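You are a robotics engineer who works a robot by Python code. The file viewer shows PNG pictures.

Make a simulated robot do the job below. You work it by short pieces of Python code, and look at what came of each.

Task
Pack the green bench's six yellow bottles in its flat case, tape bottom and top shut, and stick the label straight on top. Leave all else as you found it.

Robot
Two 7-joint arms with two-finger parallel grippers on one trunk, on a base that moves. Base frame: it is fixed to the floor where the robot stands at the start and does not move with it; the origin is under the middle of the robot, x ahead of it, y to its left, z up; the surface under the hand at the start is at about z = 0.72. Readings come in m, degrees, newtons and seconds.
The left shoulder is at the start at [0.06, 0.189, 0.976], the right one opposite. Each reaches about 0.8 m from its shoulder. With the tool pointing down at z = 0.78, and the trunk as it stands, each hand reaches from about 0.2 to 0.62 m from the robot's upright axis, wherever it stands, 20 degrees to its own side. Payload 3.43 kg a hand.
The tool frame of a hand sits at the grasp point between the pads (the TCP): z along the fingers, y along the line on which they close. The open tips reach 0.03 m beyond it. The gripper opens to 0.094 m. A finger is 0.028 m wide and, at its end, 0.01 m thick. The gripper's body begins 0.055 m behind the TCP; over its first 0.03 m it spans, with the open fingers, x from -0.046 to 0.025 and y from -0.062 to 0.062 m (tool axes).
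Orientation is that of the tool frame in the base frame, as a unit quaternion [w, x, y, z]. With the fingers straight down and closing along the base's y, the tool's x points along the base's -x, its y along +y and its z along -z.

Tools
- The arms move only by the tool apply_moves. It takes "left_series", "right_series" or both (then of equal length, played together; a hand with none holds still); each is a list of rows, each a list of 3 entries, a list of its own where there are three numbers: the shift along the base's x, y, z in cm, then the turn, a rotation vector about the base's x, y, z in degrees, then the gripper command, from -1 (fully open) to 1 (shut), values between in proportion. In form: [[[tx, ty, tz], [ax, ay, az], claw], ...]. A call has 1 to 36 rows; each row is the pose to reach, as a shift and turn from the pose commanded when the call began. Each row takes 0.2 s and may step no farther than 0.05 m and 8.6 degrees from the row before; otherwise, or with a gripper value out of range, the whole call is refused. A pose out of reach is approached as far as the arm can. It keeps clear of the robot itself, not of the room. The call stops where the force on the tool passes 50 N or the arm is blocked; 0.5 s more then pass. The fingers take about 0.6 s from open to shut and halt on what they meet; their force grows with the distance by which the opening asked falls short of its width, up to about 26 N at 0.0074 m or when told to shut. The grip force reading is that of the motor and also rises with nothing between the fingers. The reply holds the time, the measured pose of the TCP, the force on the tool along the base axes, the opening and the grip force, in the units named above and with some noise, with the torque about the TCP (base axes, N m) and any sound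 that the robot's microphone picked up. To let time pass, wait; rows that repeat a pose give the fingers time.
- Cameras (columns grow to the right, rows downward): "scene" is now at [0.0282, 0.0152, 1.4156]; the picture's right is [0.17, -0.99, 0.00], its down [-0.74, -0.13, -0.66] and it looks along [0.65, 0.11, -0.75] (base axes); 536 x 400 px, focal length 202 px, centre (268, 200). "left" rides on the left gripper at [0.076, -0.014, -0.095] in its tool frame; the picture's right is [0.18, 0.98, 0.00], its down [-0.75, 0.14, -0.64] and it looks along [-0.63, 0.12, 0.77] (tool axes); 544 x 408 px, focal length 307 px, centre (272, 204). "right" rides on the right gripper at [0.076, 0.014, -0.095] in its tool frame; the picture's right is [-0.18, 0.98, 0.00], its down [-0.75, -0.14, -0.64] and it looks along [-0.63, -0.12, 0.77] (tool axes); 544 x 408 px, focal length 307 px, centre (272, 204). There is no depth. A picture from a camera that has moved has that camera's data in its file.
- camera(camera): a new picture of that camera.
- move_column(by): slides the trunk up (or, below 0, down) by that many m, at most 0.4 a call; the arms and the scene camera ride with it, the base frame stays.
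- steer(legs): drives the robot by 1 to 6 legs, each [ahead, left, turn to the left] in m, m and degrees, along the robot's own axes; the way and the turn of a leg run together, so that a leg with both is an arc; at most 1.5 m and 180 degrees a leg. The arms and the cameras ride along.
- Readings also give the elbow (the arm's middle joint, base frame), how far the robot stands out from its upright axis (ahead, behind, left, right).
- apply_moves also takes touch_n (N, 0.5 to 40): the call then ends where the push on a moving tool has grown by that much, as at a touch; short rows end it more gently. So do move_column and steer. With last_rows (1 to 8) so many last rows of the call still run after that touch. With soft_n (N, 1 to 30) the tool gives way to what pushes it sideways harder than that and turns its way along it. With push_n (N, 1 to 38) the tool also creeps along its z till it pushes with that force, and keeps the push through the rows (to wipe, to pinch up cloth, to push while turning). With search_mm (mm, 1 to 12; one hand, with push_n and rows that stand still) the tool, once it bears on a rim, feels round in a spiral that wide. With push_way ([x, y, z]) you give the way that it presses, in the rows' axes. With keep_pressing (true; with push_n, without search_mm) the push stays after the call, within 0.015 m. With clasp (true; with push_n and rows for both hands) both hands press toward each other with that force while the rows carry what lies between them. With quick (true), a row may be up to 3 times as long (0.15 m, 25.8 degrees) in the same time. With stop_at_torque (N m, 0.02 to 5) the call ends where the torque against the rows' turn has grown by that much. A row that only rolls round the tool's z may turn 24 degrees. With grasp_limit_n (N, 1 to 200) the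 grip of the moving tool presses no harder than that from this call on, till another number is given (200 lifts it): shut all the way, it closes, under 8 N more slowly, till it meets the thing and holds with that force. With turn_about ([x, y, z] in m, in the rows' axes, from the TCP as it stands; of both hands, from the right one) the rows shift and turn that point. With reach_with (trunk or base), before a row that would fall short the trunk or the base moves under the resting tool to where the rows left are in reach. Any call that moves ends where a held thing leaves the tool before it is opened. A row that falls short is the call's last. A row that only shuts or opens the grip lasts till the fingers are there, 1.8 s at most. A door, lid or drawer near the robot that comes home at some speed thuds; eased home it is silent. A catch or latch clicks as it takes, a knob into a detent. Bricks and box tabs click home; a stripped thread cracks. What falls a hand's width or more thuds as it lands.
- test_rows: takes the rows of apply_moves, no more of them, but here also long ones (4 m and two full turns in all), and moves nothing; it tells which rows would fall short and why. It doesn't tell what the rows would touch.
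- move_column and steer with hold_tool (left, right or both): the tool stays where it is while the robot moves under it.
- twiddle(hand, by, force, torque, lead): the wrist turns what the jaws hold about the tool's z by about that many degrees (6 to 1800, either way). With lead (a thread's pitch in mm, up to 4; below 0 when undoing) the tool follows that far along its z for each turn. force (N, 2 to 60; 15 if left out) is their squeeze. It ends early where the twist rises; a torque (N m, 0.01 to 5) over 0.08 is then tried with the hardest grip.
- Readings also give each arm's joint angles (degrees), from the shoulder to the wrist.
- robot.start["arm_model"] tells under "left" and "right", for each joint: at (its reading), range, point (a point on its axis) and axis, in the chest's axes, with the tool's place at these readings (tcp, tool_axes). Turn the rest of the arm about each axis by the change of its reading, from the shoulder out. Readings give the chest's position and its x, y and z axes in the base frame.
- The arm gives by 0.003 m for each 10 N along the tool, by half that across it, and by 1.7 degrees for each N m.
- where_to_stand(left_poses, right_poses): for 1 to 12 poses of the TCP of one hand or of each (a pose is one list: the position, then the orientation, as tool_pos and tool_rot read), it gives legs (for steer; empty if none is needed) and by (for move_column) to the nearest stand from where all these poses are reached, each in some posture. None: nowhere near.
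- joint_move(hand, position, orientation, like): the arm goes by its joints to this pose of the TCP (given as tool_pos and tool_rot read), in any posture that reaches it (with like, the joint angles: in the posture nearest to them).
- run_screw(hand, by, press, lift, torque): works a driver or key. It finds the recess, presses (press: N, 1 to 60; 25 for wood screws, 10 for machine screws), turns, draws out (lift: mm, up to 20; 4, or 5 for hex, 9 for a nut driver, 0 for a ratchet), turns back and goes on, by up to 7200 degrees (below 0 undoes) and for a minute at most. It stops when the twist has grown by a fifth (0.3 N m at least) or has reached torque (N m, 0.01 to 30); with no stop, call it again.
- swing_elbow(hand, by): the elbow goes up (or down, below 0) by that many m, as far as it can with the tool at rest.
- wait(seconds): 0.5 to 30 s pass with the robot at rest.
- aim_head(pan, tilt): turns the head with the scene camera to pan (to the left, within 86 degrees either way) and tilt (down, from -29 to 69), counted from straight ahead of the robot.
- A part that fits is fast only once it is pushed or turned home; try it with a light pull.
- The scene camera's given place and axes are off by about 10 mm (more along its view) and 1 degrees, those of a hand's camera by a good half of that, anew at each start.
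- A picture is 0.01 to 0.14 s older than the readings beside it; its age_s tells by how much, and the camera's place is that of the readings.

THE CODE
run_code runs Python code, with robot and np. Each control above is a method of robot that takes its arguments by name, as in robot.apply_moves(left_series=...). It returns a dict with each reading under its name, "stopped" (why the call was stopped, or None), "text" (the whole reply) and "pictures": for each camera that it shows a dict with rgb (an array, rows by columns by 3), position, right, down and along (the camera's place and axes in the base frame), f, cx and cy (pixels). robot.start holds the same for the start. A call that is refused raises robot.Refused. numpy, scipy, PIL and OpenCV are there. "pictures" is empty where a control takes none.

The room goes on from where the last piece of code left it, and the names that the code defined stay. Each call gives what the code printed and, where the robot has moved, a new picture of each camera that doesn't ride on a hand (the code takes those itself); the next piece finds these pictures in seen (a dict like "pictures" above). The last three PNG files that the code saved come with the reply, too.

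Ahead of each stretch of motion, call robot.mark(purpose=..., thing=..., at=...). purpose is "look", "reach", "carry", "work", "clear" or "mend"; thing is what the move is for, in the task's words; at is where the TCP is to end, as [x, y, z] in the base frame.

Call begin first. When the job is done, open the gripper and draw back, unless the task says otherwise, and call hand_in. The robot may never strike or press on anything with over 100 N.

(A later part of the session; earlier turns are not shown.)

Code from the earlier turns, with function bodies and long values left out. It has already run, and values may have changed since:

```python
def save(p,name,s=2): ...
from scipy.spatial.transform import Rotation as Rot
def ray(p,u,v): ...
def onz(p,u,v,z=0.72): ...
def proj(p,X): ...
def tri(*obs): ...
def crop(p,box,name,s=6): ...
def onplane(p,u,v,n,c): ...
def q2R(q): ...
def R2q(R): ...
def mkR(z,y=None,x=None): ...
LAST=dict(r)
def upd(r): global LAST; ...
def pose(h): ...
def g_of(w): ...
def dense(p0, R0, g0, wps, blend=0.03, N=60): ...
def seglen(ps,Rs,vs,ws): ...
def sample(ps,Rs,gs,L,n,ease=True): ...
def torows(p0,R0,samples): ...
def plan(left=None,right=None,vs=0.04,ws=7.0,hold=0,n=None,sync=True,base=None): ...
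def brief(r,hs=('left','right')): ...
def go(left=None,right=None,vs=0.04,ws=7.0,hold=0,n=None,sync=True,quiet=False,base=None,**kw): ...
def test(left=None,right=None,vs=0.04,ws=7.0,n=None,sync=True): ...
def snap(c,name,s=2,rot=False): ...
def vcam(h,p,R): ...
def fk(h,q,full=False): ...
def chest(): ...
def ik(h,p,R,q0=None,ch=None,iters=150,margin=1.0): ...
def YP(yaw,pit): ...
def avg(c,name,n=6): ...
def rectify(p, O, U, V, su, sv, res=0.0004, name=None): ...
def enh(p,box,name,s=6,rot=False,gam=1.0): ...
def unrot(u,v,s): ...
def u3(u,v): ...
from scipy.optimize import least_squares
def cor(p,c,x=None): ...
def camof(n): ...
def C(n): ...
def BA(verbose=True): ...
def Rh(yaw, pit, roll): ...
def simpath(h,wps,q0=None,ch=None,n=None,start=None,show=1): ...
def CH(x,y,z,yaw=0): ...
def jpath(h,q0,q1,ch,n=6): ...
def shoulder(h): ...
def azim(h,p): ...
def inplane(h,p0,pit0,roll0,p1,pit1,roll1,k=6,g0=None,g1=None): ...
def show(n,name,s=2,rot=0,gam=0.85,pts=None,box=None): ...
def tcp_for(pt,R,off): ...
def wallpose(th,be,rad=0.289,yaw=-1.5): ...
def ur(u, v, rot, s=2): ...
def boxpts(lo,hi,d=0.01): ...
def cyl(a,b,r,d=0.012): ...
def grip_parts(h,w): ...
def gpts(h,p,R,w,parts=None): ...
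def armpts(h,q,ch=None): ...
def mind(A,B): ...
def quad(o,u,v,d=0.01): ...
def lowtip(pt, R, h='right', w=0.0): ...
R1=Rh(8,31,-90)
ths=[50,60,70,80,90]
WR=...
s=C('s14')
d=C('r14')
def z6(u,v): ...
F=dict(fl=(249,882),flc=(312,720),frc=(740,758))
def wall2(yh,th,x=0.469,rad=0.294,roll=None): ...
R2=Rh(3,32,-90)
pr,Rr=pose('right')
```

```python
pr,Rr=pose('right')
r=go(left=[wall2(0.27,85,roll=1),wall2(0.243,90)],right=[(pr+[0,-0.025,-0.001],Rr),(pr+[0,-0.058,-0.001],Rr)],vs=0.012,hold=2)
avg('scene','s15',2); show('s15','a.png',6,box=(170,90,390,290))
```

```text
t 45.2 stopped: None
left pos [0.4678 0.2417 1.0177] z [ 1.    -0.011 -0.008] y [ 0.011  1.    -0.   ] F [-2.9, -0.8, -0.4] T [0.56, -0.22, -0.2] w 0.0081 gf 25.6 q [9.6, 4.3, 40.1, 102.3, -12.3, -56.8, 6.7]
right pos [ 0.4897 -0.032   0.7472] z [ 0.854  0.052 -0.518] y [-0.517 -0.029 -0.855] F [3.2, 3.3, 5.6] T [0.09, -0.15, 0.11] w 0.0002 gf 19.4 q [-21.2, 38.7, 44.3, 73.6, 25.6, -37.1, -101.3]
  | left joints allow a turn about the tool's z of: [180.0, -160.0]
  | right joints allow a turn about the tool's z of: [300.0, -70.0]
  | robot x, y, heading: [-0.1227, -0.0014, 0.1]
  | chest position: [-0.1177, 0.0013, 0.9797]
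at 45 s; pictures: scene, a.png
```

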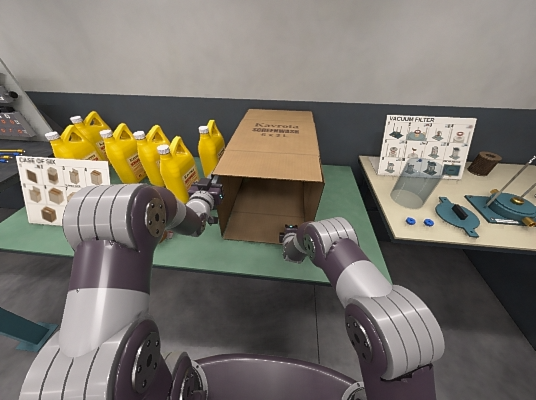

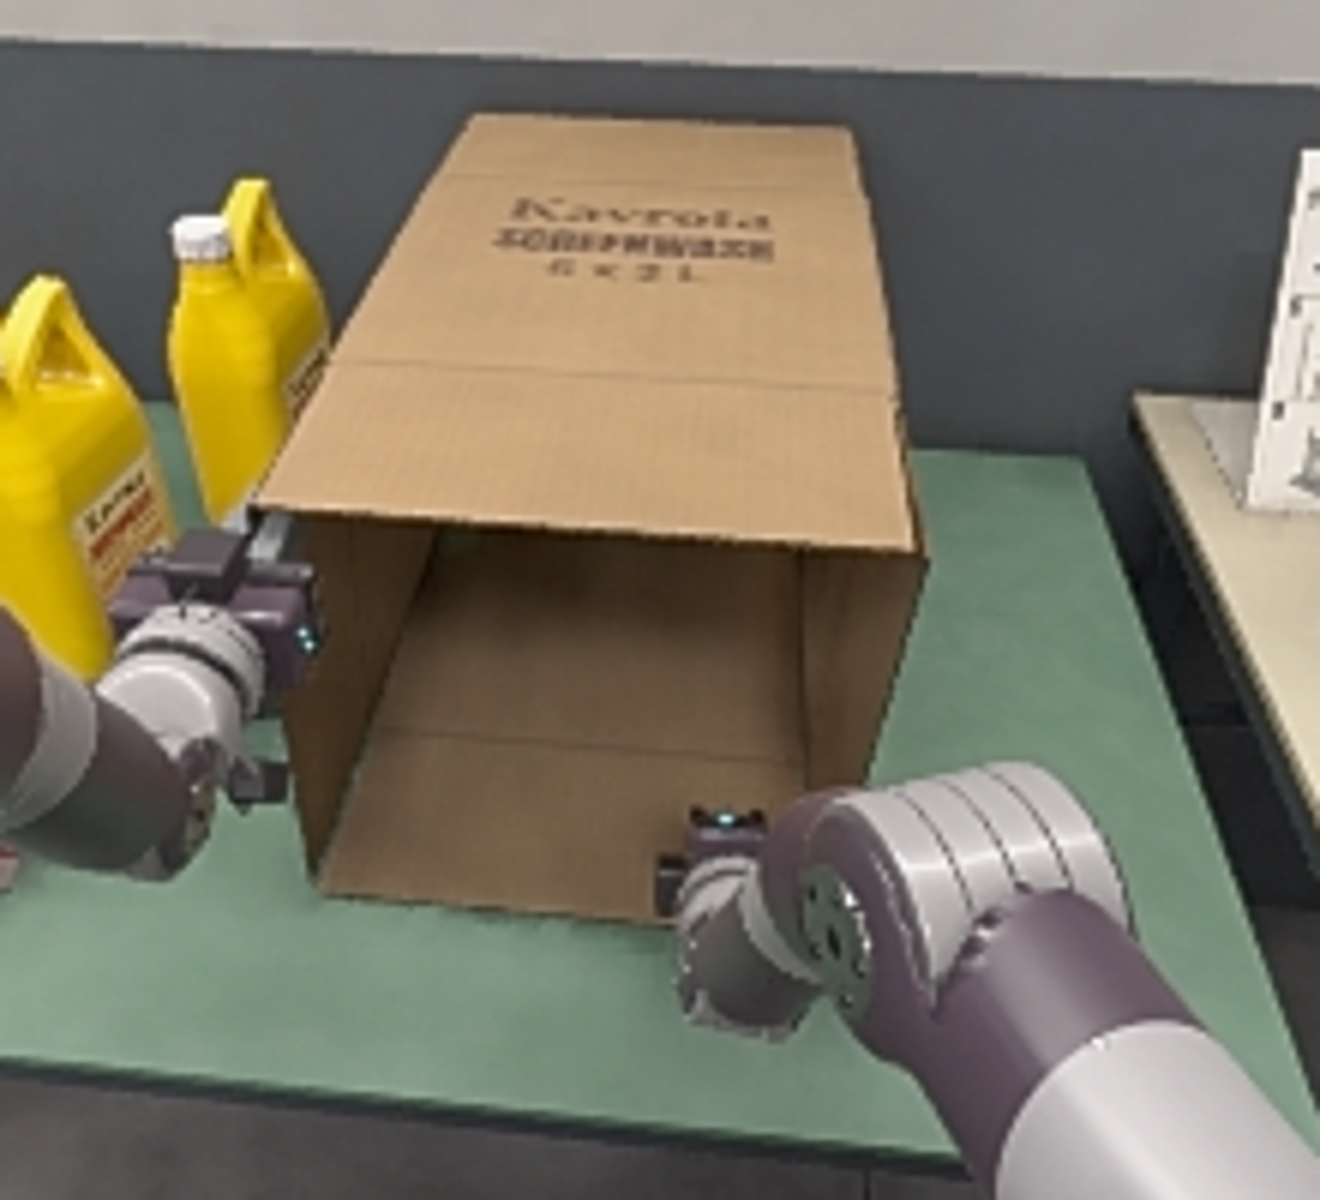

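```python
pr,Rr=pose('right')
r=go(left=[wall2(0.21,99),wall2(0.18,107)],right=[(pr+[0,-0.032,-0.0005],Rr),(pr+[0,-0.063,-0.0005],Rr)],vs=0.014,ws=4,hold=2)
avg('scene','s16',2); show('s16','a.png',6,box=(170,90,390,290))
r=go(left=[wall2(0.18,99),wall2(0.18,91)],vs=0.018,ws=4,hold=3)
brief(r,['right'])
avg('scene','s17',2); show('s17','b.png',6,box=(170,90,390,290))
```

```text
t 46.7 stopped: None
left pos [0.4708 0.2657 1.0054] z [ 1.    -0.016 -0.003] y [ 0.015  0.954 -0.3  ] F [0.3, 0.3, 0.8] T [0.53, -0.15, 0.03] w 0.0081 gf 26.2 q [13.8, 7.4, 40.0, 100.9, -17.1, -59.4, 26.2]
right pos [ 0.4905 -0.0968  0.7479] z [ 0.853  0.051 -0.519] y [-0.518 -0.03  -0.855] F [1.5, 2.8, 5.6] T [0.07, -0.15, 0.13] w 0.0002 gf 19.3 q [-12.3, 35.4, 47.6, 76.2, 12.2, -38.4, -94.8]
  | left joints allow a turn about the tool's z of: [200.0, -140.0]
  | right joints allow a turn about the tool's z of: [270.0, -70.0]
  | robot x, y, heading: [-0.1226, -0.0014, 0.1]
  | chest position: [-0.1176, 0.0013, 0.9797]
t 49.2 stopped: None
left pos [0.4687 0.1839 1.0174] z [ 1.    -0.017 -0.003] y [ 0.017  1.    -0.011] F [-2.8, 0.9, -2.6] T [0.6, 0.1, 0.08] w 0.0076 gf 25.5 q [-0.1, 3.7, 40.6, 103.1, -1.2, -57.3, 1.3]
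  | left joints allow a turn about the tool's z of: [170.0, -170.0]
  | robot x, y, heading: [-0.1226, -0.0014, 0.1]
  | chest position: [-0.1174, 0.001, 0.9797]
t 49.2 stopped: None
right pos [ 0.4896 -0.0962  0.7465] z [ 0.854  0.05  -0.518] y [-0.517 -0.03  -0.855] F [1.7, 1.6, 6.2] T [0.06, -0.18, 0.05] w 0.0002 gf 19.9 q [-12.4, 35.3, 47.6, 76.4, 12.5, -38.5, -95.1]
  | left joints allow a turn about the tool's z of: [170.0, -170.0]
  | robot x, y, heading: [-0.1226, -0.0014, 0.1]
  | chest position: [-0.1174, 0.001, 0.9797]
at 49 s; pictures: scene, a.png, b.png
```

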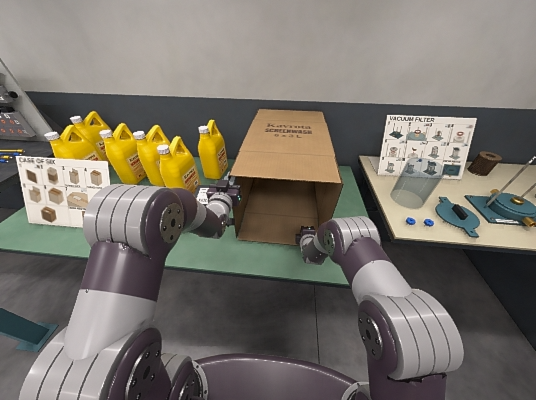

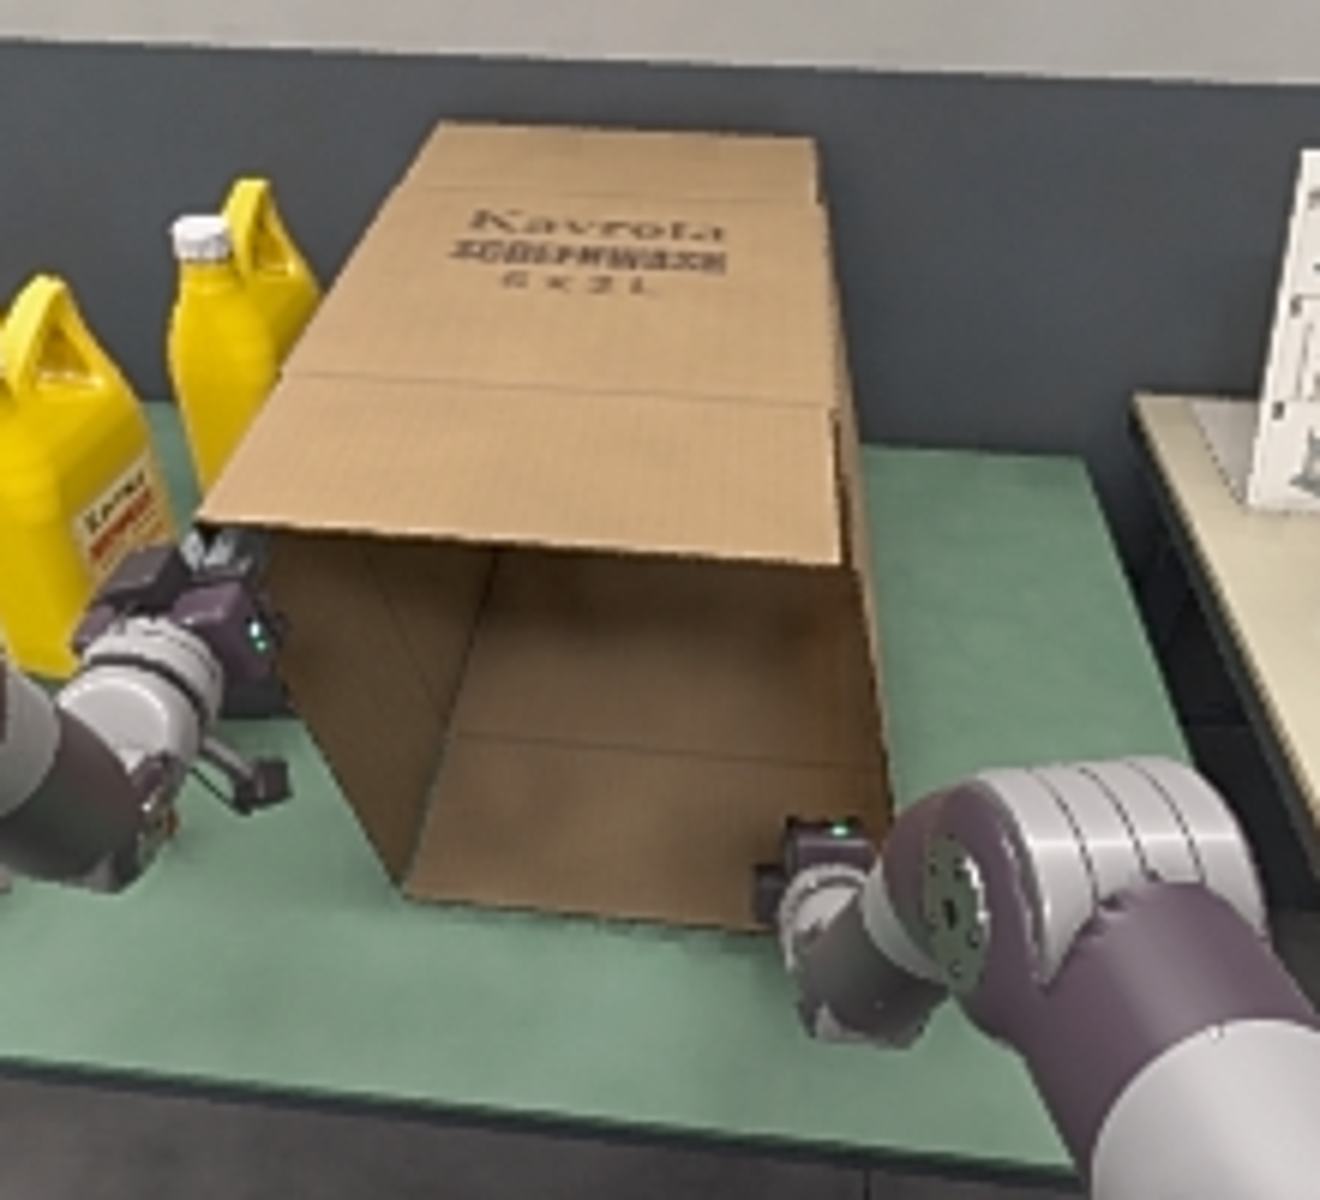

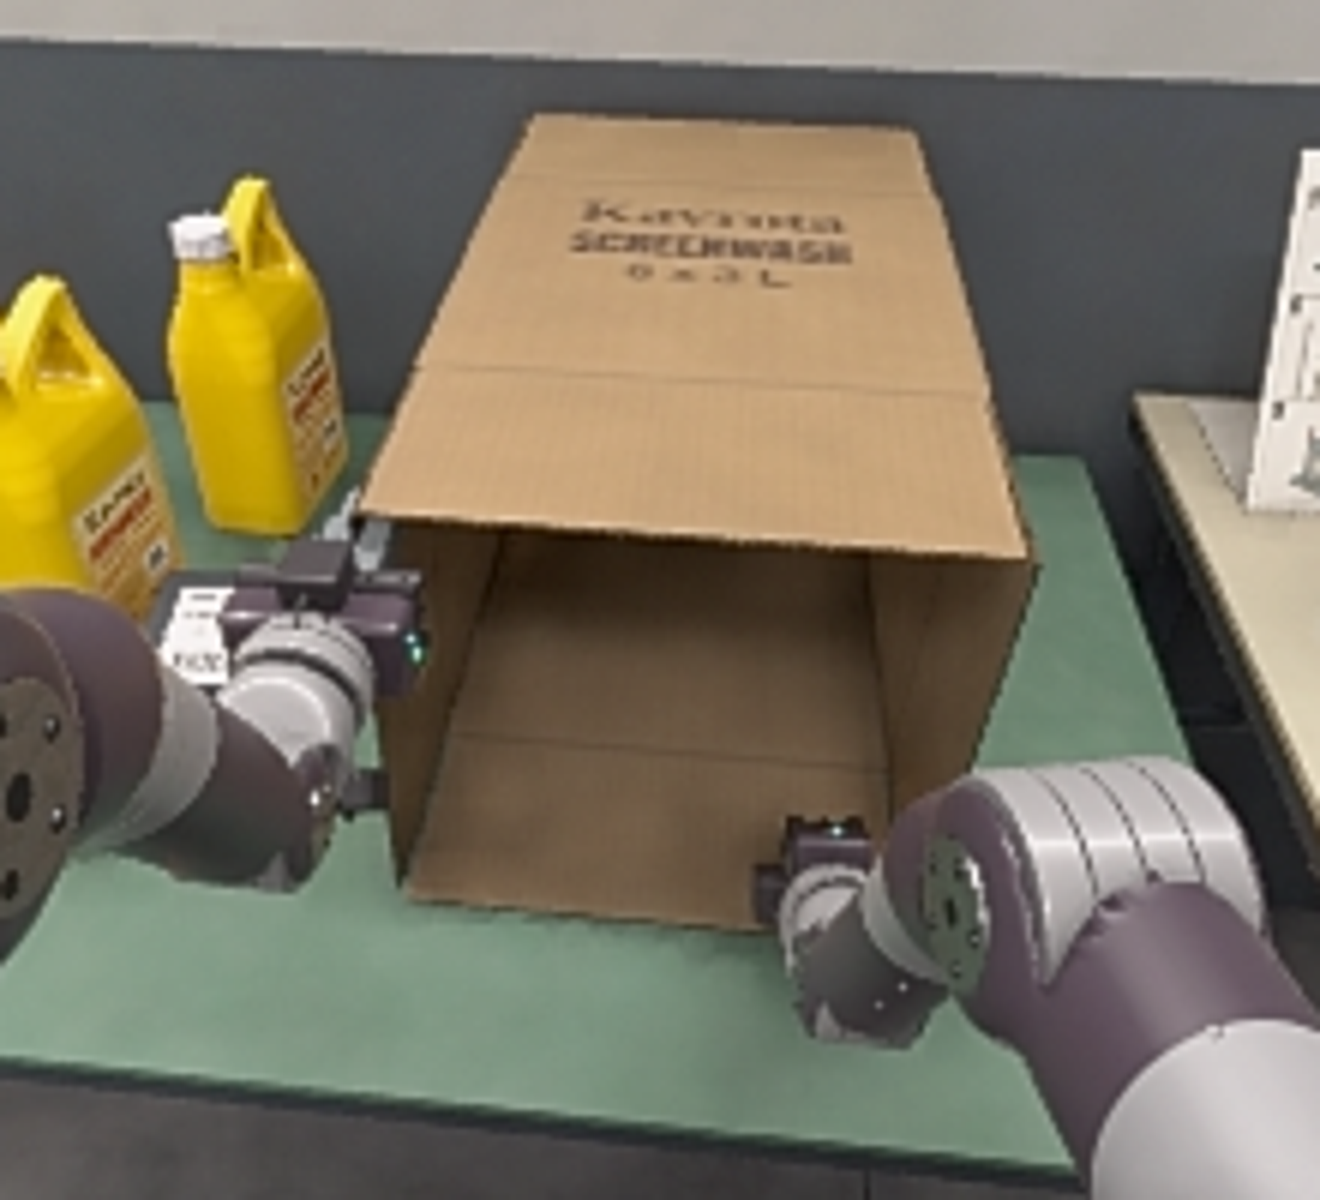

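```python
def casepts(x0,y0,yaw,th,L,W,H,Fl):
    # x0,y0: floor, near crease, left corner
    R=Rot.from_euler('z',yaw,degrees=True); t=np.radians(th); up=np.array([0,-W*np.cos(t),W*np.sin(t)])
    o=np.array([x0,y0,0.7225]); f=lambda a,b,c: o+R.apply(np.array([a,-b,0])+c*up)
    return f
def fitcase(obs,x0,free):
    def r(x):
        v=dict(x0); v.update(dict(zip(free,x))); f=casepts(**v); out=[]
        for n,u,vv,fn in obs: out+=list(proj(C(n),fn(f,v))-[u,vv])
        return out
    s=least_squares(r,[x0[k] for k in free]); v=dict(x0); v.update(dict(zip(free,s.x))); print({k:round(float(a),4) for k,a in v.items()},np.round(s.fun,1)); return v
g=0.003
obs=[('s17',*z6(360,511),lambda f,v:f(-v['Fl'],g,1)),('s17',*z6(1026,557),lambda f,v:f(-v['Fl'],v['L']-g,1)),
('s17',*z6(416,366),lambda f,v:f(0,0,1)),('s17',*z6(989,393),lambda f,v:f(0,v['L'],1)),
('s17',*z6(508,177),lambda f,v:f(v['H'],0,1)),('s17',*z6(933,196),lambda f,v:f(v['H'],v['L'],1)),
('s17',*z6(533,114),lambda f,v:f(v['H']+v['Fl'],g,1)),('s17',*z6(912,129),lambda f,v:f(v['H']+v['Fl'],v['L']-g,1)),
('s17',*z6(406,896),lambda f,v:f(-v['Fl'],g,0)),('s17',*z6(452,733),lambda f,v:f(0,0.002,0)),('s17',*z6(888,771),lambda f,v:f(0,v['L']-0.002,0))]
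CS=fitcase(obs,dict(x0=0.6,y0=0.18,yaw=-1,th=90,L=0.353,W=0.32,H=0.33,Fl=0.16),['x0','y0','yaw','th','L','W','H','Fl'])
```

```text
{'x0': 0.6049, 'y0': 0.1852, 'yaw': -0.7144, 'th': 89.1202, 'L': 0.3518, 'W': 0.3305, 'H': 0.3231, 'Fl': 0.1621} [-0.1  0.1 -0.  -0.   0.5 -0.3 -0.   0.7 -0.9 -0.1  0.3 -0.   0.2 -0.3
  0.2 -0.2  0.4 -0.1 -0.1  0.2 -0.4 -0.2]
at 49 s; pictures: none, as the robot has not moved
```

```python
HR=np.array([0.601,-0.169])
def rminor(phi,yaw,rad=0.12,z=0.93,pit=10,gap=0.0):
    f=np.radians(phi); u=np.array([-np.cos(f),np.sin(f)]); n=np.array([-np.sin(f),-np.cos(f)])
    d=0.014*abs(np.sin(np.radians(90-phi-yaw)))+gap
    t=HR+u*rad+n*d; R=Rh(yaw,pit,-90)
    return tcp_for((t[0],t[1],z),R,[0,0,0.03]),R
pr,Rr=pose('right')
W1=[(pr+[-0.02,0,0.018],Rr),((0.39,-0.12,0.80),Rh(10,24,-90)),((0.375,-0.20,0.88),Rh(30,14,-90)),((0.41,-0.225,0.925),Rh(40,10,-90)),rminor(0,40,gap=0.012)]
W2=[rminor(a,y) for a,y in [(10,38),(25,33),(45,25),(60,19),(75,12),(90,5),(105,-1),(115,-5),(125,-8)]]
test(right=W1+W2)
robot.mark(purpose="reach",thing="case's right bottom flap",at=list(W1[-1][0]))
r=go(right=W1)
robot.mark(purpose="work",thing="case's right bottom flap",at=list(W2[-1][0]))
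r=go(right=W2[:6],vs=0.025,hold=2); brief(r,['left'])
avg('scene','s18',2); show('s18','b.png',6,box=(170,90,390,290))
```

```text
17 rows: every row is in reach
t 51.5 stopped: None
right pos [ 0.4579 -0.2094  0.9311] z [ 0.756  0.627 -0.187] y [-0.146 -0.116 -0.982] F [-0.2, -0.6, -0.2] T [-0.01, 0.01, 0.0] w 0.0002 gf 19.4 q [22.7, 20.0, 41.2, 84.7, -72.7, -65.9, -56.9]
  | right joints allow a turn about the tool's z of: [230.0, -130.0]
  | robot x, y, heading: [-0.1227, -0.0014, 0.1]
  | chest position: [-0.1175, -0.0008, 0.9798]
t 53.8 stopped: None
right pos [ 0.5692 -0.0535  0.9348] z [ 0.981  0.086 -0.176] y [-0.176 -0.013 -0.984] F [-1.5, -2.4, -0.9] T [-0.02, 0.04, -0.04] w 0.0002 gf 20.1 q [-15.4, 27.4, 40.4, 69.9, 16.6, -38.7, -101.0]
  | right joints allow a turn about the tool's z of: [280.0, -70.0]
  | robot x, y, heading: [-0.1227, -0.0014, 0.1]
  | chest position: [-0.1176, 0.0002, 0.9798]
t 53.8 stopped: None
left pos [0.4694 0.1838 1.0157] z [ 1.    -0.018  0.009] y [ 0.018  1.    -0.01 ] F [-1.0, 3.3, -1.3] T [0.56, 0.21, 0.44] w 0.008 gf 25.8 q [0.0, 4.0, 41.0, 102.8, -1.2, -58.4, 1.2]
  | right joints allow a turn about the tool's z of: [280.0, -70.0]
  | robot x, y, heading: [-0.1227, -0.0014, 0.1]
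  | chest position: [-0.1176, 0.0002, 0.9798]
at 54 s; pictures: scene, b.png
```

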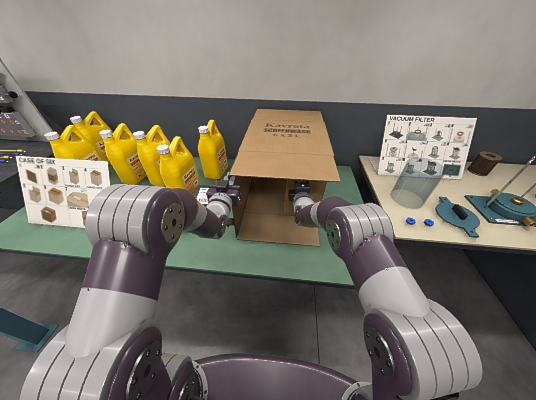

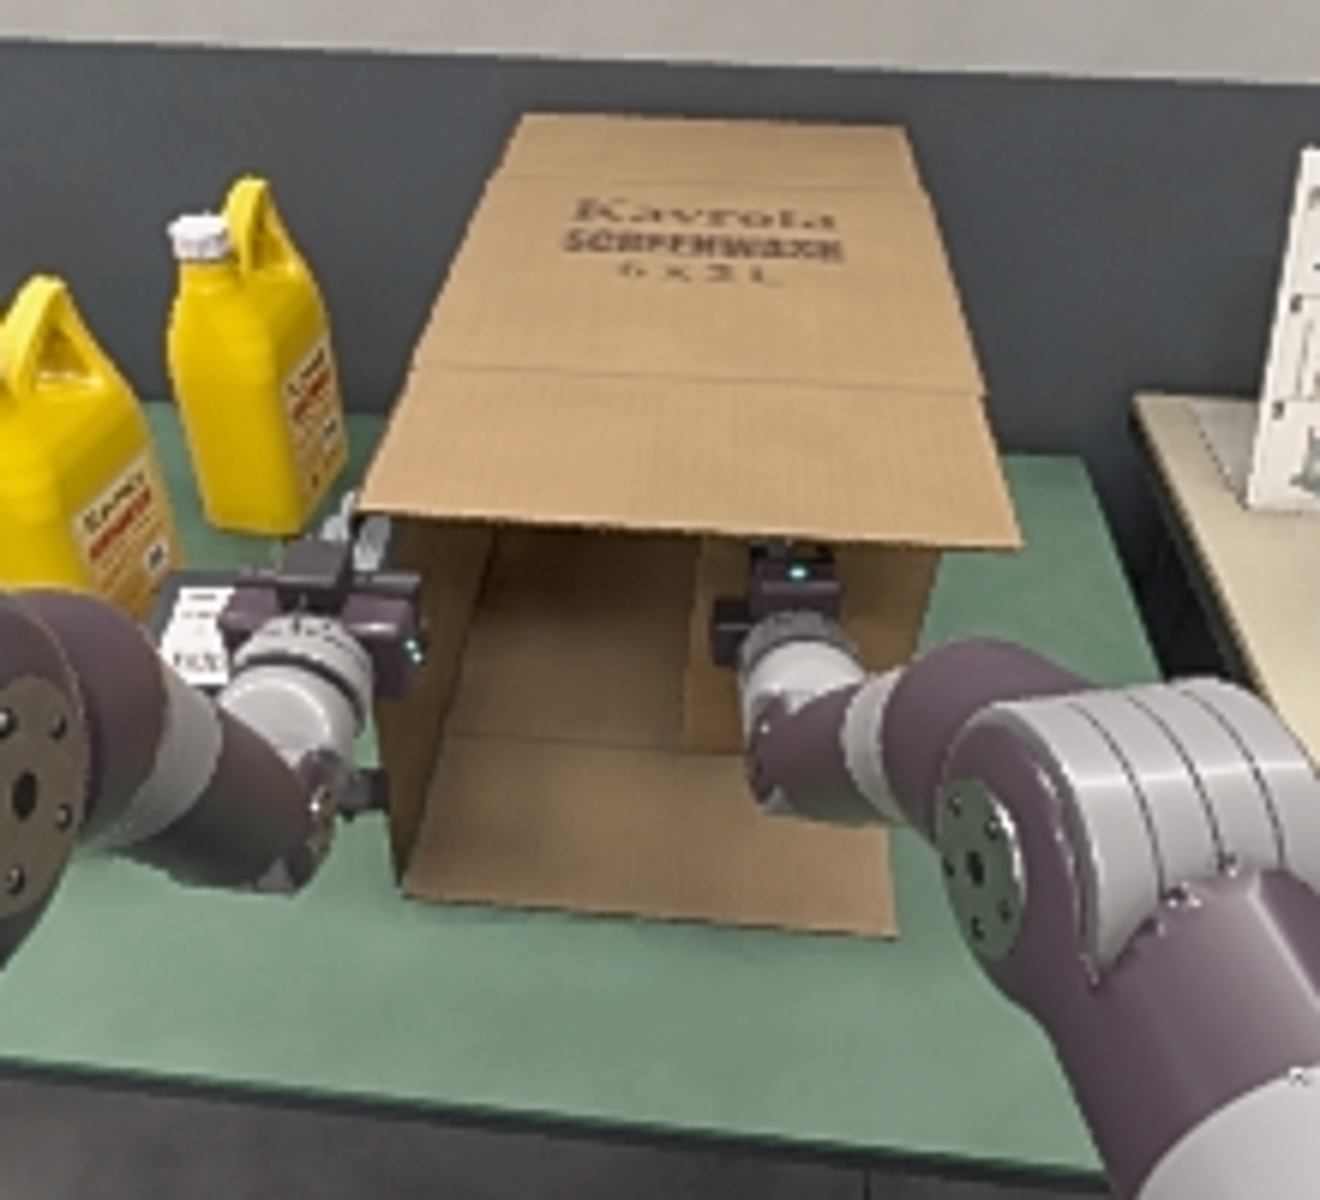

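```python
r=go(right=W2[6:]+[rminor(132,-10)],vs=0.02,hold=2,touch_n=9); brief(r,['left'])
avg('right','r18',2); show('r18','a.png',2,rot=-90)
```

```text
t 57.6 stopped: None
right pos [ 0.6456 -0.0674  0.9339] z [ 0.97  -0.167 -0.174] y [-0.171  0.029 -0.985] F [-3.9, 0.4, -1.6] T [0.01, -0.02, -0.06] w 0.0002 gf 19.9 q [-17.0, 50.7, 21.1, 52.9, 51.2, -34.7, -130.6]
  | right joints allow a turn about the tool's z of: [330.0, -40.0]
  | robot x, y, heading: [-0.1227, -0.0014, 0.1]
  | chest position: [-0.1176, 0.0005, 0.9798]
t 57.6 stopped: None
left pos [0.4681 0.1852 1.0157] z [ 1.    -0.024  0.011] y [ 0.024  1.    -0.01 ] F [-2.3, 1.7, -1.2] T [0.58, 0.47, 0.26] w 0.0079 gf 25.9 q [0.1, 4.0, 41.1, 102.9, -1.9, -58.7, 1.5]
  | right joints allow a turn about the tool's z of: [330.0, -40.0]
  | robot x, y, heading: [-0.1227, -0.0014, 0.1]
  | chest position: [-0.1176, 0.0005, 0.9798]
at 58 s; pictures: scene, a.png
```

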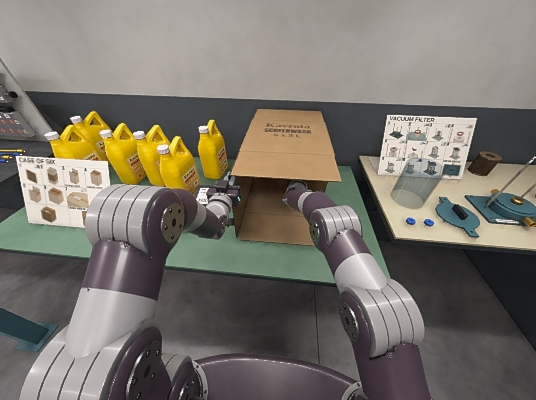

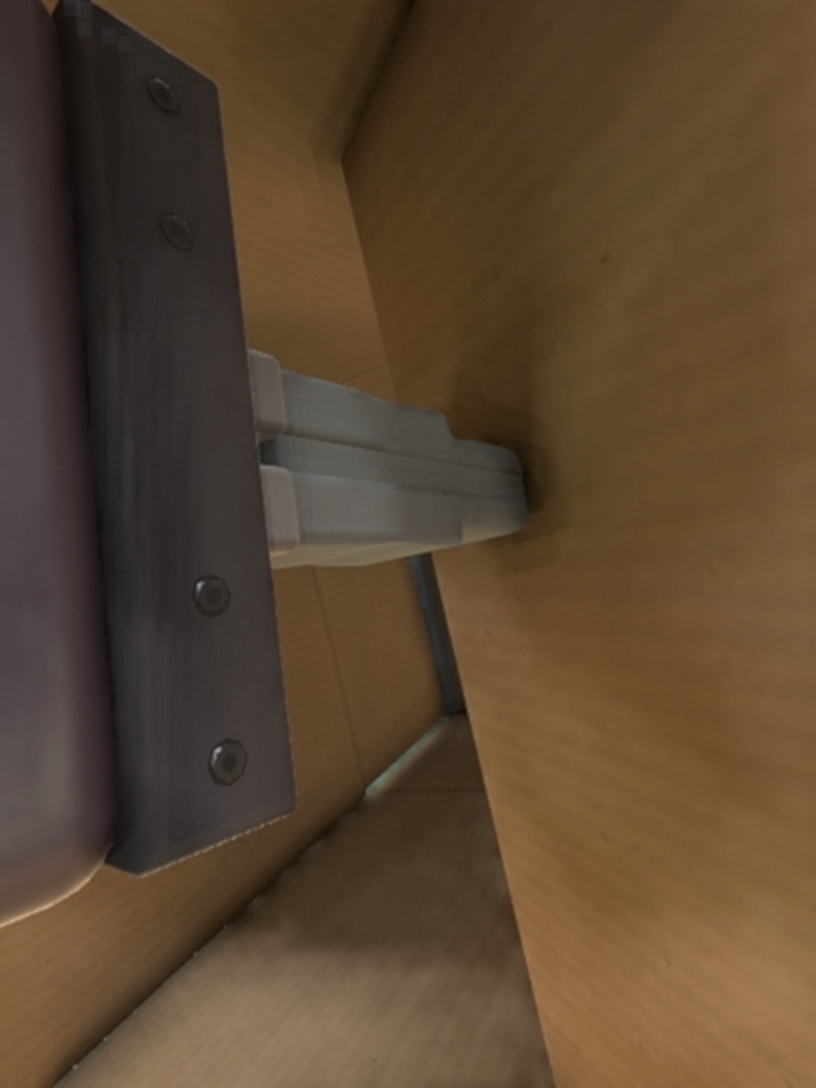

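```python
robot.mark(purpose="clear",thing="case's right bottom flap",at=[0.50,-0.06,0.935])
r=go(right=[rminor(110,-3),rminor(90,5),((0.50,-0.065,0.935),Rh(8,10,-90))],vs=0.035,hold=2); brief(r,['left'])
avg('right','r19',2); show('r19','a.png',2,rot=-90); avg('scene','s19',2); show('s19','b.png',6,box=(170,90,390,290))
```

```text
t 59.1 stopped: None
right pos [ 0.5024 -0.0672  0.9361] z [ 0.978  0.131 -0.165] y [-0.163 -0.024 -0.986] F [0.3, -0.4, 0.9] T [0.01, 0.0, -0.04] w 0.0002 gf 20.4 q [-14.6, 13.3, 48.5, 84.8, 9.1, -47.5, -95.2]
  | right joints allow a turn about the tool's z of: [270.0, -70.0]
  | robot x, y, heading: [-0.1226, -0.0014, 0.1]
  | chest position: [-0.1175, -0.0, 0.9798]
t 59.1 stopped: None
left pos [0.4698 0.1846 1.0155] z [ 0.999 -0.032  0.014] y [ 0.033  0.999 -0.01 ] F [-0.5, -0.2, -1.0] T [0.59, 0.25, 0.02] w 0.0078 gf 25.8 q [0.2, 4.2, 41.2, 102.7, -2.3, -59.0, 1.8]
  | right joints allow a turn about the tool's z of: [270.0, -70.0]
  | robot x, y, heading: [-0.1226, -0.0014, 0.1]
  | chest position: [-0.1175, -0.0, 0.9798]
at 59 s; pictures: scene, a.png, b.png
```

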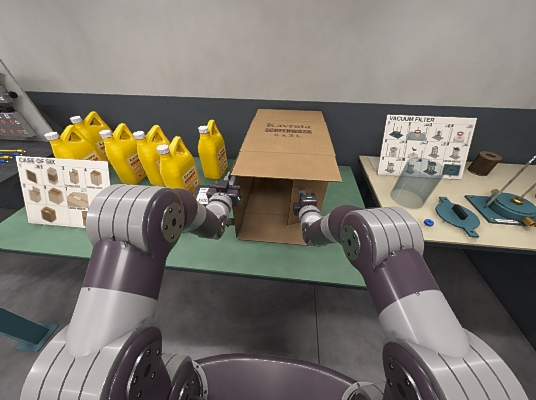

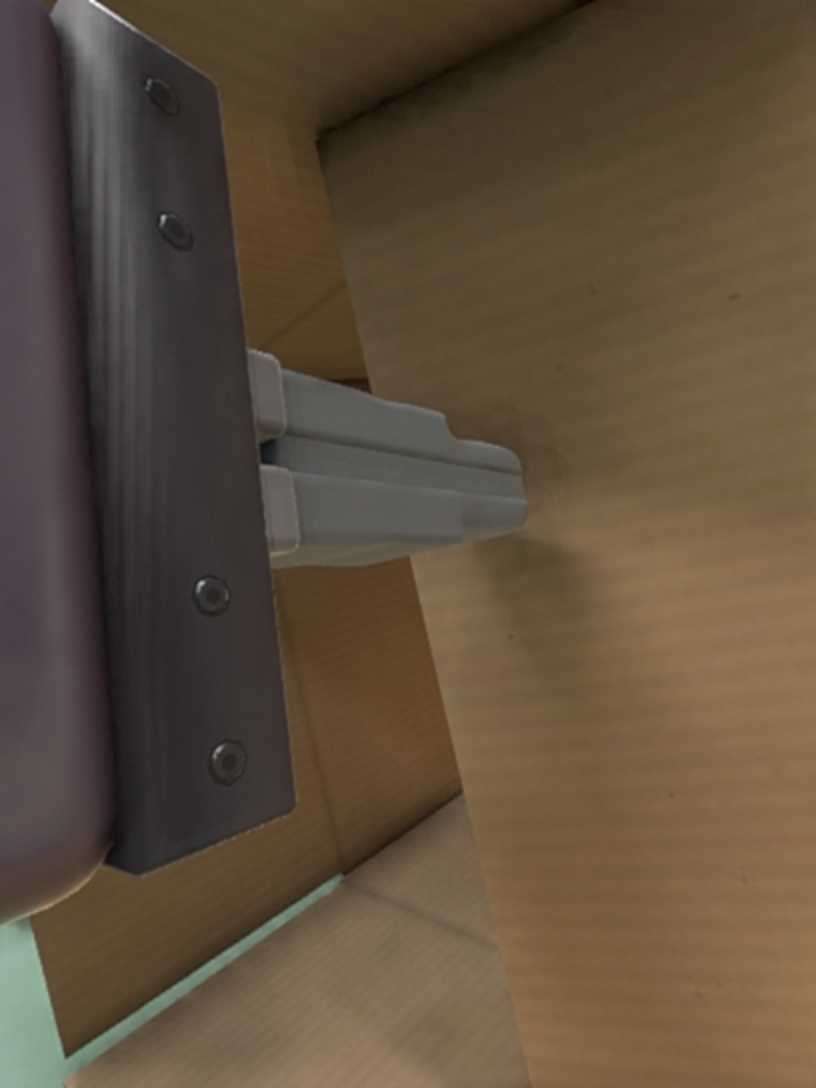

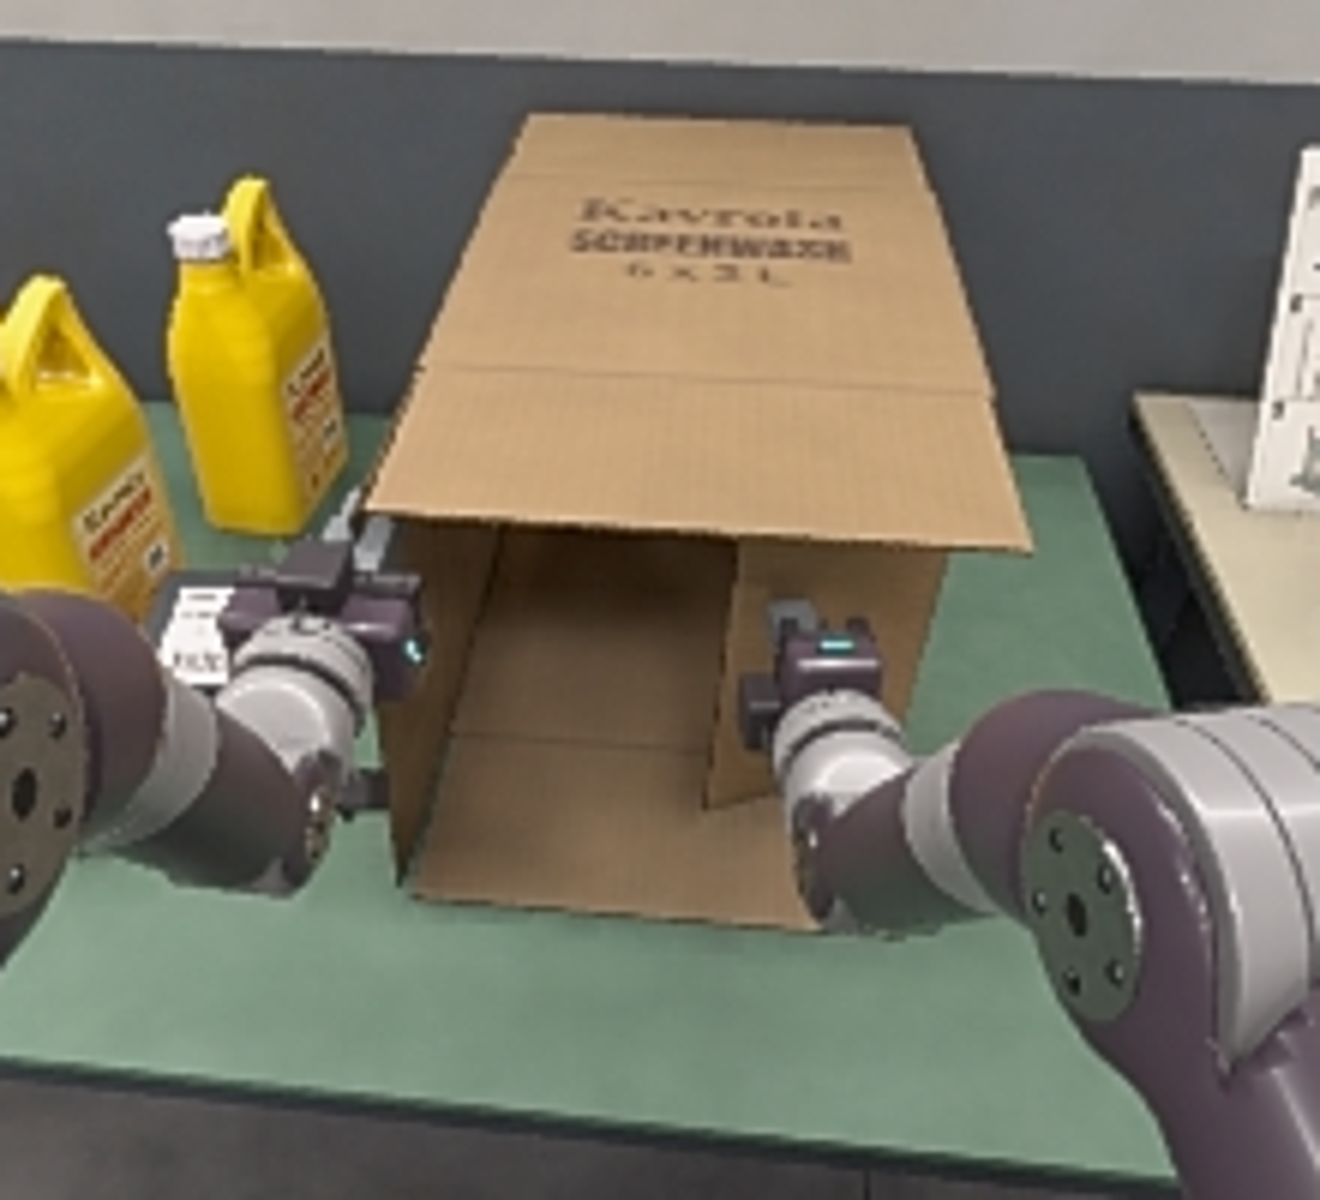

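```python
s=C('s19')
q=onz(s,*z6(705,809),0.728); print(q,np.degrees(np.arctan2(q[1]-HR[1],HR[0]-q[0])),np.linalg.norm(q[:2]-HR))
d=C('r19'); q=onz(d,*ur(317,143,-90),1.043); print(q)
print(onz(d,*ur(342,876,-90),0.7235))
p,R=pose('right'); print(p+R.apply([0,0,0.03]))
```

```text
[ 0.5403 -0.0237  0.728 ] 67.3461119746026 0.15748374431594314
[ 0.5317 -0.0354  1.043 ]
[0.6125 0.189  0.7235]
[ 0.5317 -0.0633  0.9312]
at 59 s; pictures: none, as the robot has not moved
```

```python
HL=np.array([0.607,0.187])
def lminor(phi,z,pit,rad=0.125,gap=0.0,yaw=0):
    f=np.radians(phi); u=np.array([-np.cos(f),-np.sin(f)]); n=np.array([-np.sin(f),np.cos(f)])
    t=HL+u*rad+n*gap; R=Rh(yaw,pit,0)
    return tcp_for((t[0],t[1],z),R,[-0.014,0.047,0.03]),R,-1
robot.mark(purpose="work",thing="case's right bottom flap",at=list(rminor(95,12,rad=0.085,z=0.95)[0]))
r=go(right=[rminor(66,14,rad=0.09,z=0.945,gap=0.003),rminor(80,13,rad=0.087,z=0.95),rminor(95,12,rad=0.085,z=0.95)],vs=0.025)
pl,Rl=pose('left')
WL=[(pl+[0,-0.002,-0.004],Rl,-0.6),lminor(0,0.975,3,gap=0.022),lminor(5,0.91,7),lminor(20,0.86,10),lminor(40,0.838,12),lminor(58,0.832,12),lminor(75,0.832,12),lminor(92,0.832,12)]
test(left=WL)
pr,Rr=pose('right'); print([round(mind(gpts('left',w[0],w[1],0.094),gpts('right',pr,Rr,0)),3) for w in WL])
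robot.mark(purpose="work",thing="case's left bottom flap",at=list(WL[-1][0]))
r=go(left=WL[:1],n=2)
r=go(left=WL[1:],vs=0.028,hold=2); brief(r,['right'])
avg('left','l20',2); show('l20','a.png',2,rot=180); avg('scene','s20',2); show('s20','b.png',6,box=(170,90,390,290))
```

```text
t 60.4 stopped: None
right pos [ 0.5739 -0.0914  0.9561] z [ 0.962  0.21  -0.177] y [-0.172 -0.041 -0.984] F [-2.3, 0.9, -0.9] T [0.01, 0.01, 0.02] w 0.0002 gf 20.1 q [-7.2, 24.2, 40.2, 71.1, -8.7, -35.7, -84.0]
  | right joints allow a turn about the tool's z of: [250.0, -90.0]
  | robot x, y, heading: [-0.1227, -0.0014, 0.1]
  | chest position: [-0.1177, 0.0001, 0.9798]
9 rows: every row is in reach
[0.179, 0.162, 0.13, 0.109, 0.077, 0.052, 0.034, 0.027]
t 61.8 stopped: None
left pos [0.4687 0.182  1.0113] z [ 1.    -0.028  0.009] y [ 0.028  1.    -0.011] F [-0.1, -0.3, 0.4] T [-0.01, -0.02, -0.02] w 0.0748 gf 0.1 q [-0.1, 4.5, 41.4, 102.7, -1.9, -59.0, 1.6]
  | left joints allow a turn about the tool's z of: [170.0, -170.0]
  | robot x, y, heading: [-0.1226, -0.0014, 0.1]
  | chest position: [-0.1176, -0.0002, 0.9798]
t 65.1 stopped: None
left pos [0.5789 0.0142 0.8252] z [ 0.978  0.005 -0.208] y [-0.006  1.    -0.002] F [-3.1, 1.7, -1.5] T [-0.13, 0.03, 0.15] w 0.0938 gf 0.1 q [-21.9, 50.5, 31.2, 63.1, 30.8, -46.3, -17.4]
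  | left joints allow a turn about the tool's z of: [150.0, -210.0]
  | robot x, y, heading: [-0.1226, -0.0014, 0.1]
  | chest position: [-0.1164, -0.001, 0.9796]
t 65.1 stopped: None
right pos [ 0.5737 -0.0913  0.9557] z [ 0.963  0.206 -0.172] y [-0.168 -0.038 -0.985] F [0.1, 0.0, 0.0] T [0.01, 0.0, -0.01] w 0.0002 gf 20.0 q [-7.3, 24.2, 40.2, 71.1, -8.3, -35.9, -84.3]
  | left joints allow a turn about the tool's z of: [150.0, -210.0]
  | robot x, y, heading: [-0.1226, -0.0014, 0.1]
  | chest position: [-0.1164, -0.001, 0.9796]
at 65 s; pictures: scene, a.png, b.png
```

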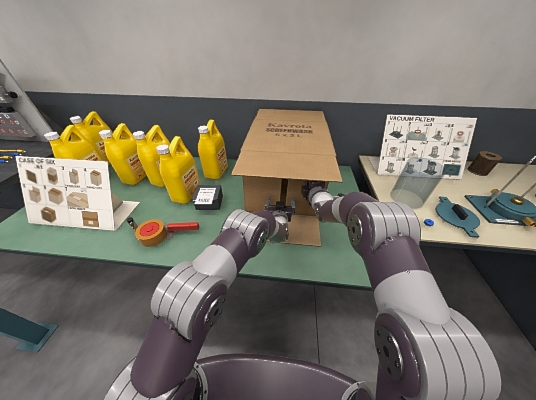

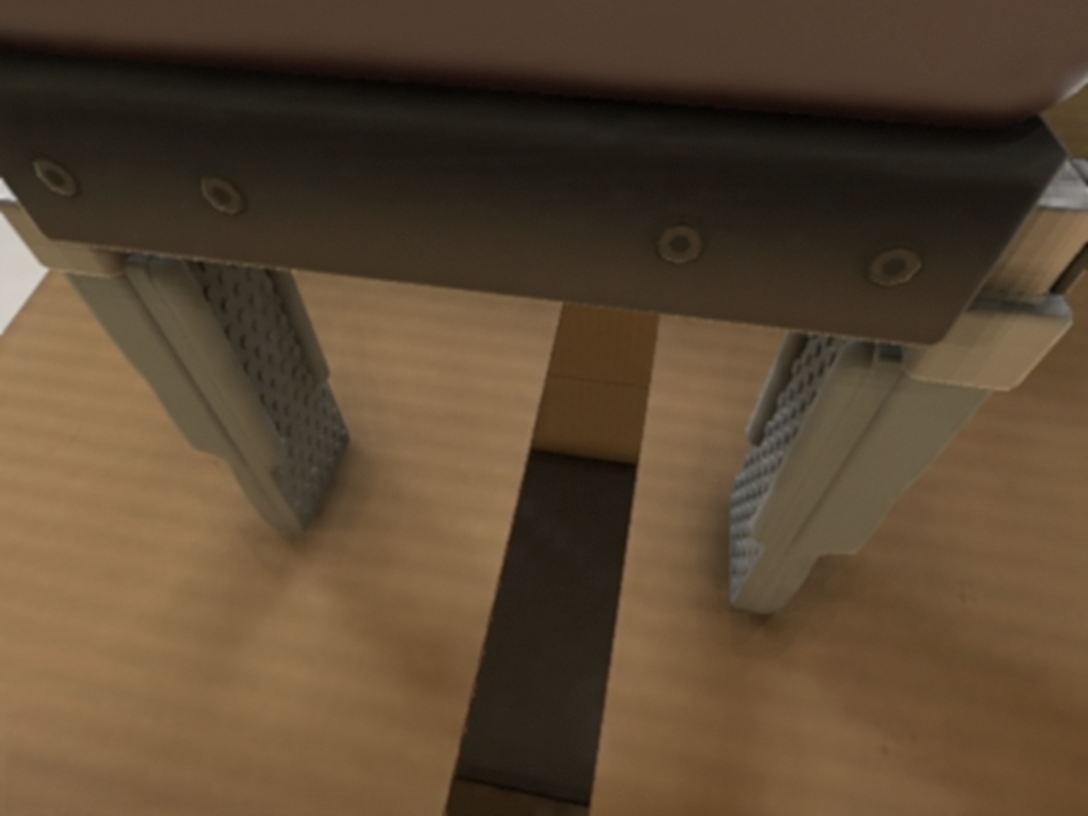

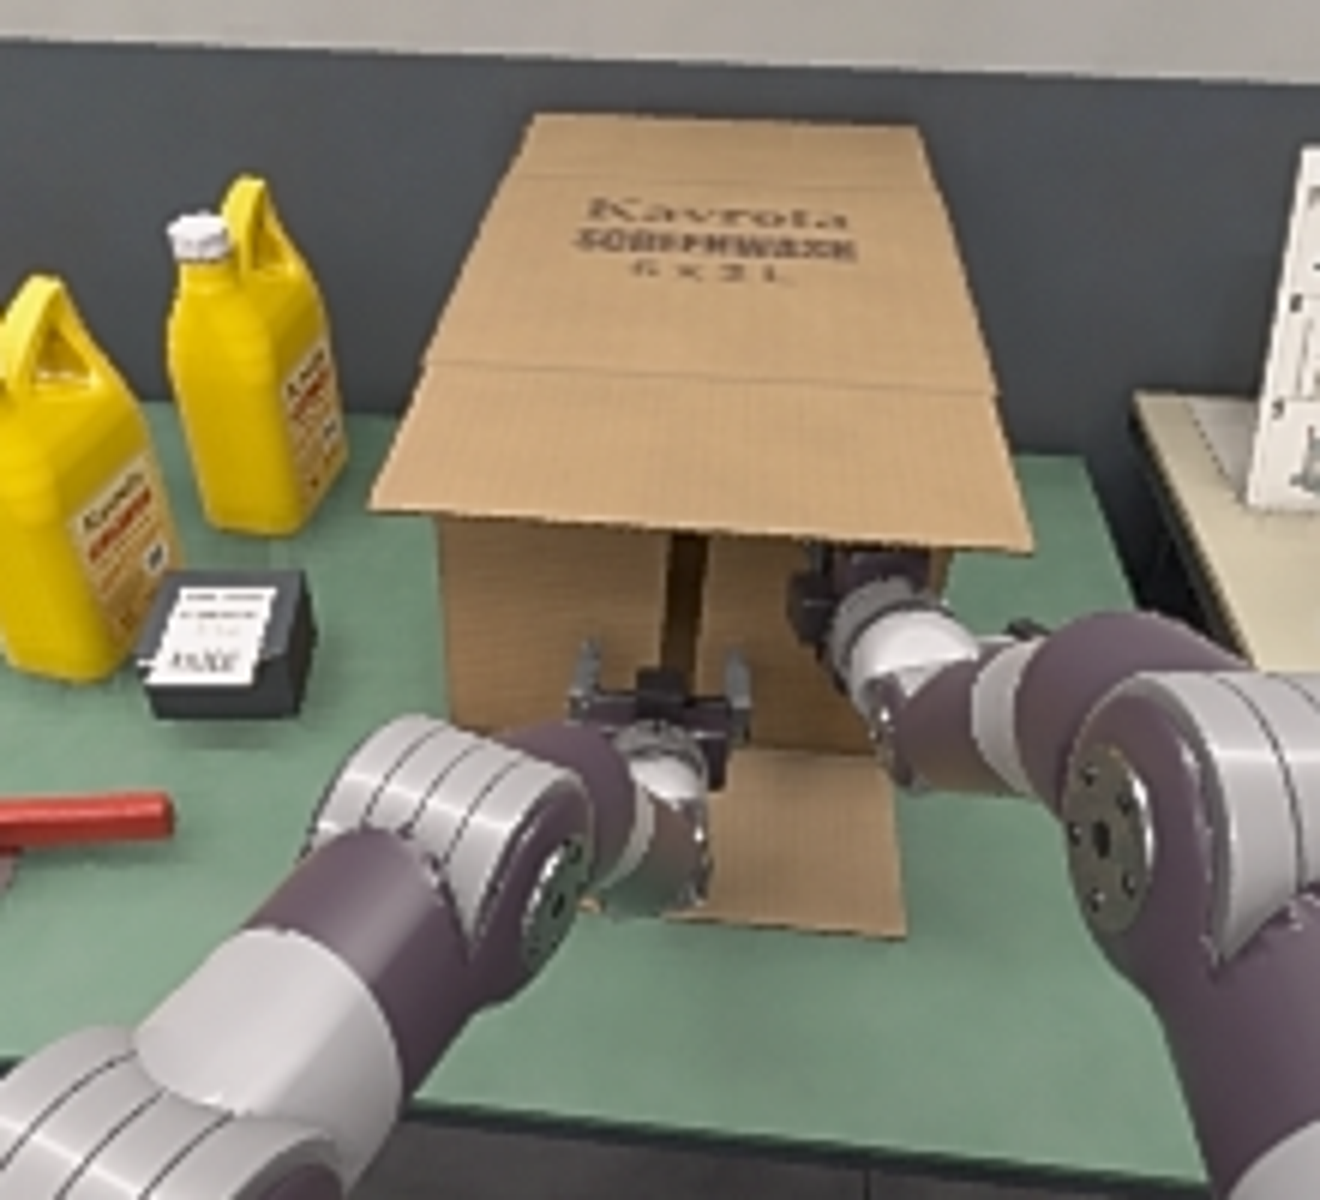

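```python
def umajor(psi,yaw=20,pit=4,rad=0.123,y=-0.122,gap=0.0):
    f=np.radians(psi); u=np.array([-np.cos(f),-np.sin(f)]); n=np.array([-np.sin(f),np.cos(f)])
    t=np.array([0.601,1.052])+u*rad+n*gap; R=Rh(yaw,pit,-90)
    return tcp_for((t[0],y,t[1]),R,[0.014,0.010,0.03]),R
W1=[((0.47,-0.115,0.955),Rh(14,8,-90)),((0.40,-0.125,0.985),Rh(15,6,-90)),((0.395,-0.125,1.055),Rh(15,5,-90)),((0.425,-0.122,1.082),Rh(16,4,-90))]
W2=[umajor(0,17,gap=0.012),umajor(12,18),umajor(30),umajor(45),umajor(60),umajor(75),umajor(86)]
test(right=W1+W2); pl,Rl=pose('left')
A=np.vstack([gpts('left',pl,Rl,0.094),armpts('left',LAST['left_joint angles'])]); print([round(mind(A,gpts('right',w[0],w[1],0)),3) for w in W1+W2])
robot.mark(purpose="work",thing="case's upper bottom flap",at=list(W2[-1][0]))
r=go(right=W1+W2,vs=0.033,hold=2); brief(r,['left'])
avg('right','r21',2); show('r21','a.png',2,rot=-90); avg('scene','s21',2); show('s21','b.png',6,box=(170,90,390,290))
```

```text
13 rows: every row is in reach
[0.066, 0.083, 0.099, 0.111, 0.111, 0.098, 0.09, 0.084, 0.068, 0.054, 0.049]
t 68.8 stopped: None
right pos [ 0.561  -0.1186  0.9411] z [ 0.935  0.346 -0.074] y [-0.071 -0.021 -0.997] F [-3.9, 0.7, -2.1] T [-0.03, 0.06, 0.06] w 0.0002 gf 19.8 q [0.1, 26.0, 42.9, 72.4, -27.0, -50.1, -73.2]
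  | right joints allow a turn about the tool's z of: [250.0, -100.0]
  | robot x, y, heading: [-0.1226, -0.0014, 0.1]
  | chest position: [-0.1168, -0.0011, 0.9796]
t 68.8 stopped: None
left pos [0.5783 0.013  0.8255] z [ 0.979  0.001 -0.205] y [-0.002  1.    -0.001] F [-0.2, -0.9, 0.3] T [-0.05, -0.04, -0.07] w 0.0938 gf 0.1 q [-21.8, 50.4, 31.3, 63.1, 30.2, -46.3, -17.1]
  | right joints allow a turn about the tool's z of: [250.0, -100.0]
  | robot x, y, heading: [-0.1226, -0.0014, 0.1]
  | chest position: [-0.1168, -0.0011, 0.9796]
at 69 s; pictures: scene, a.png, b.png
```

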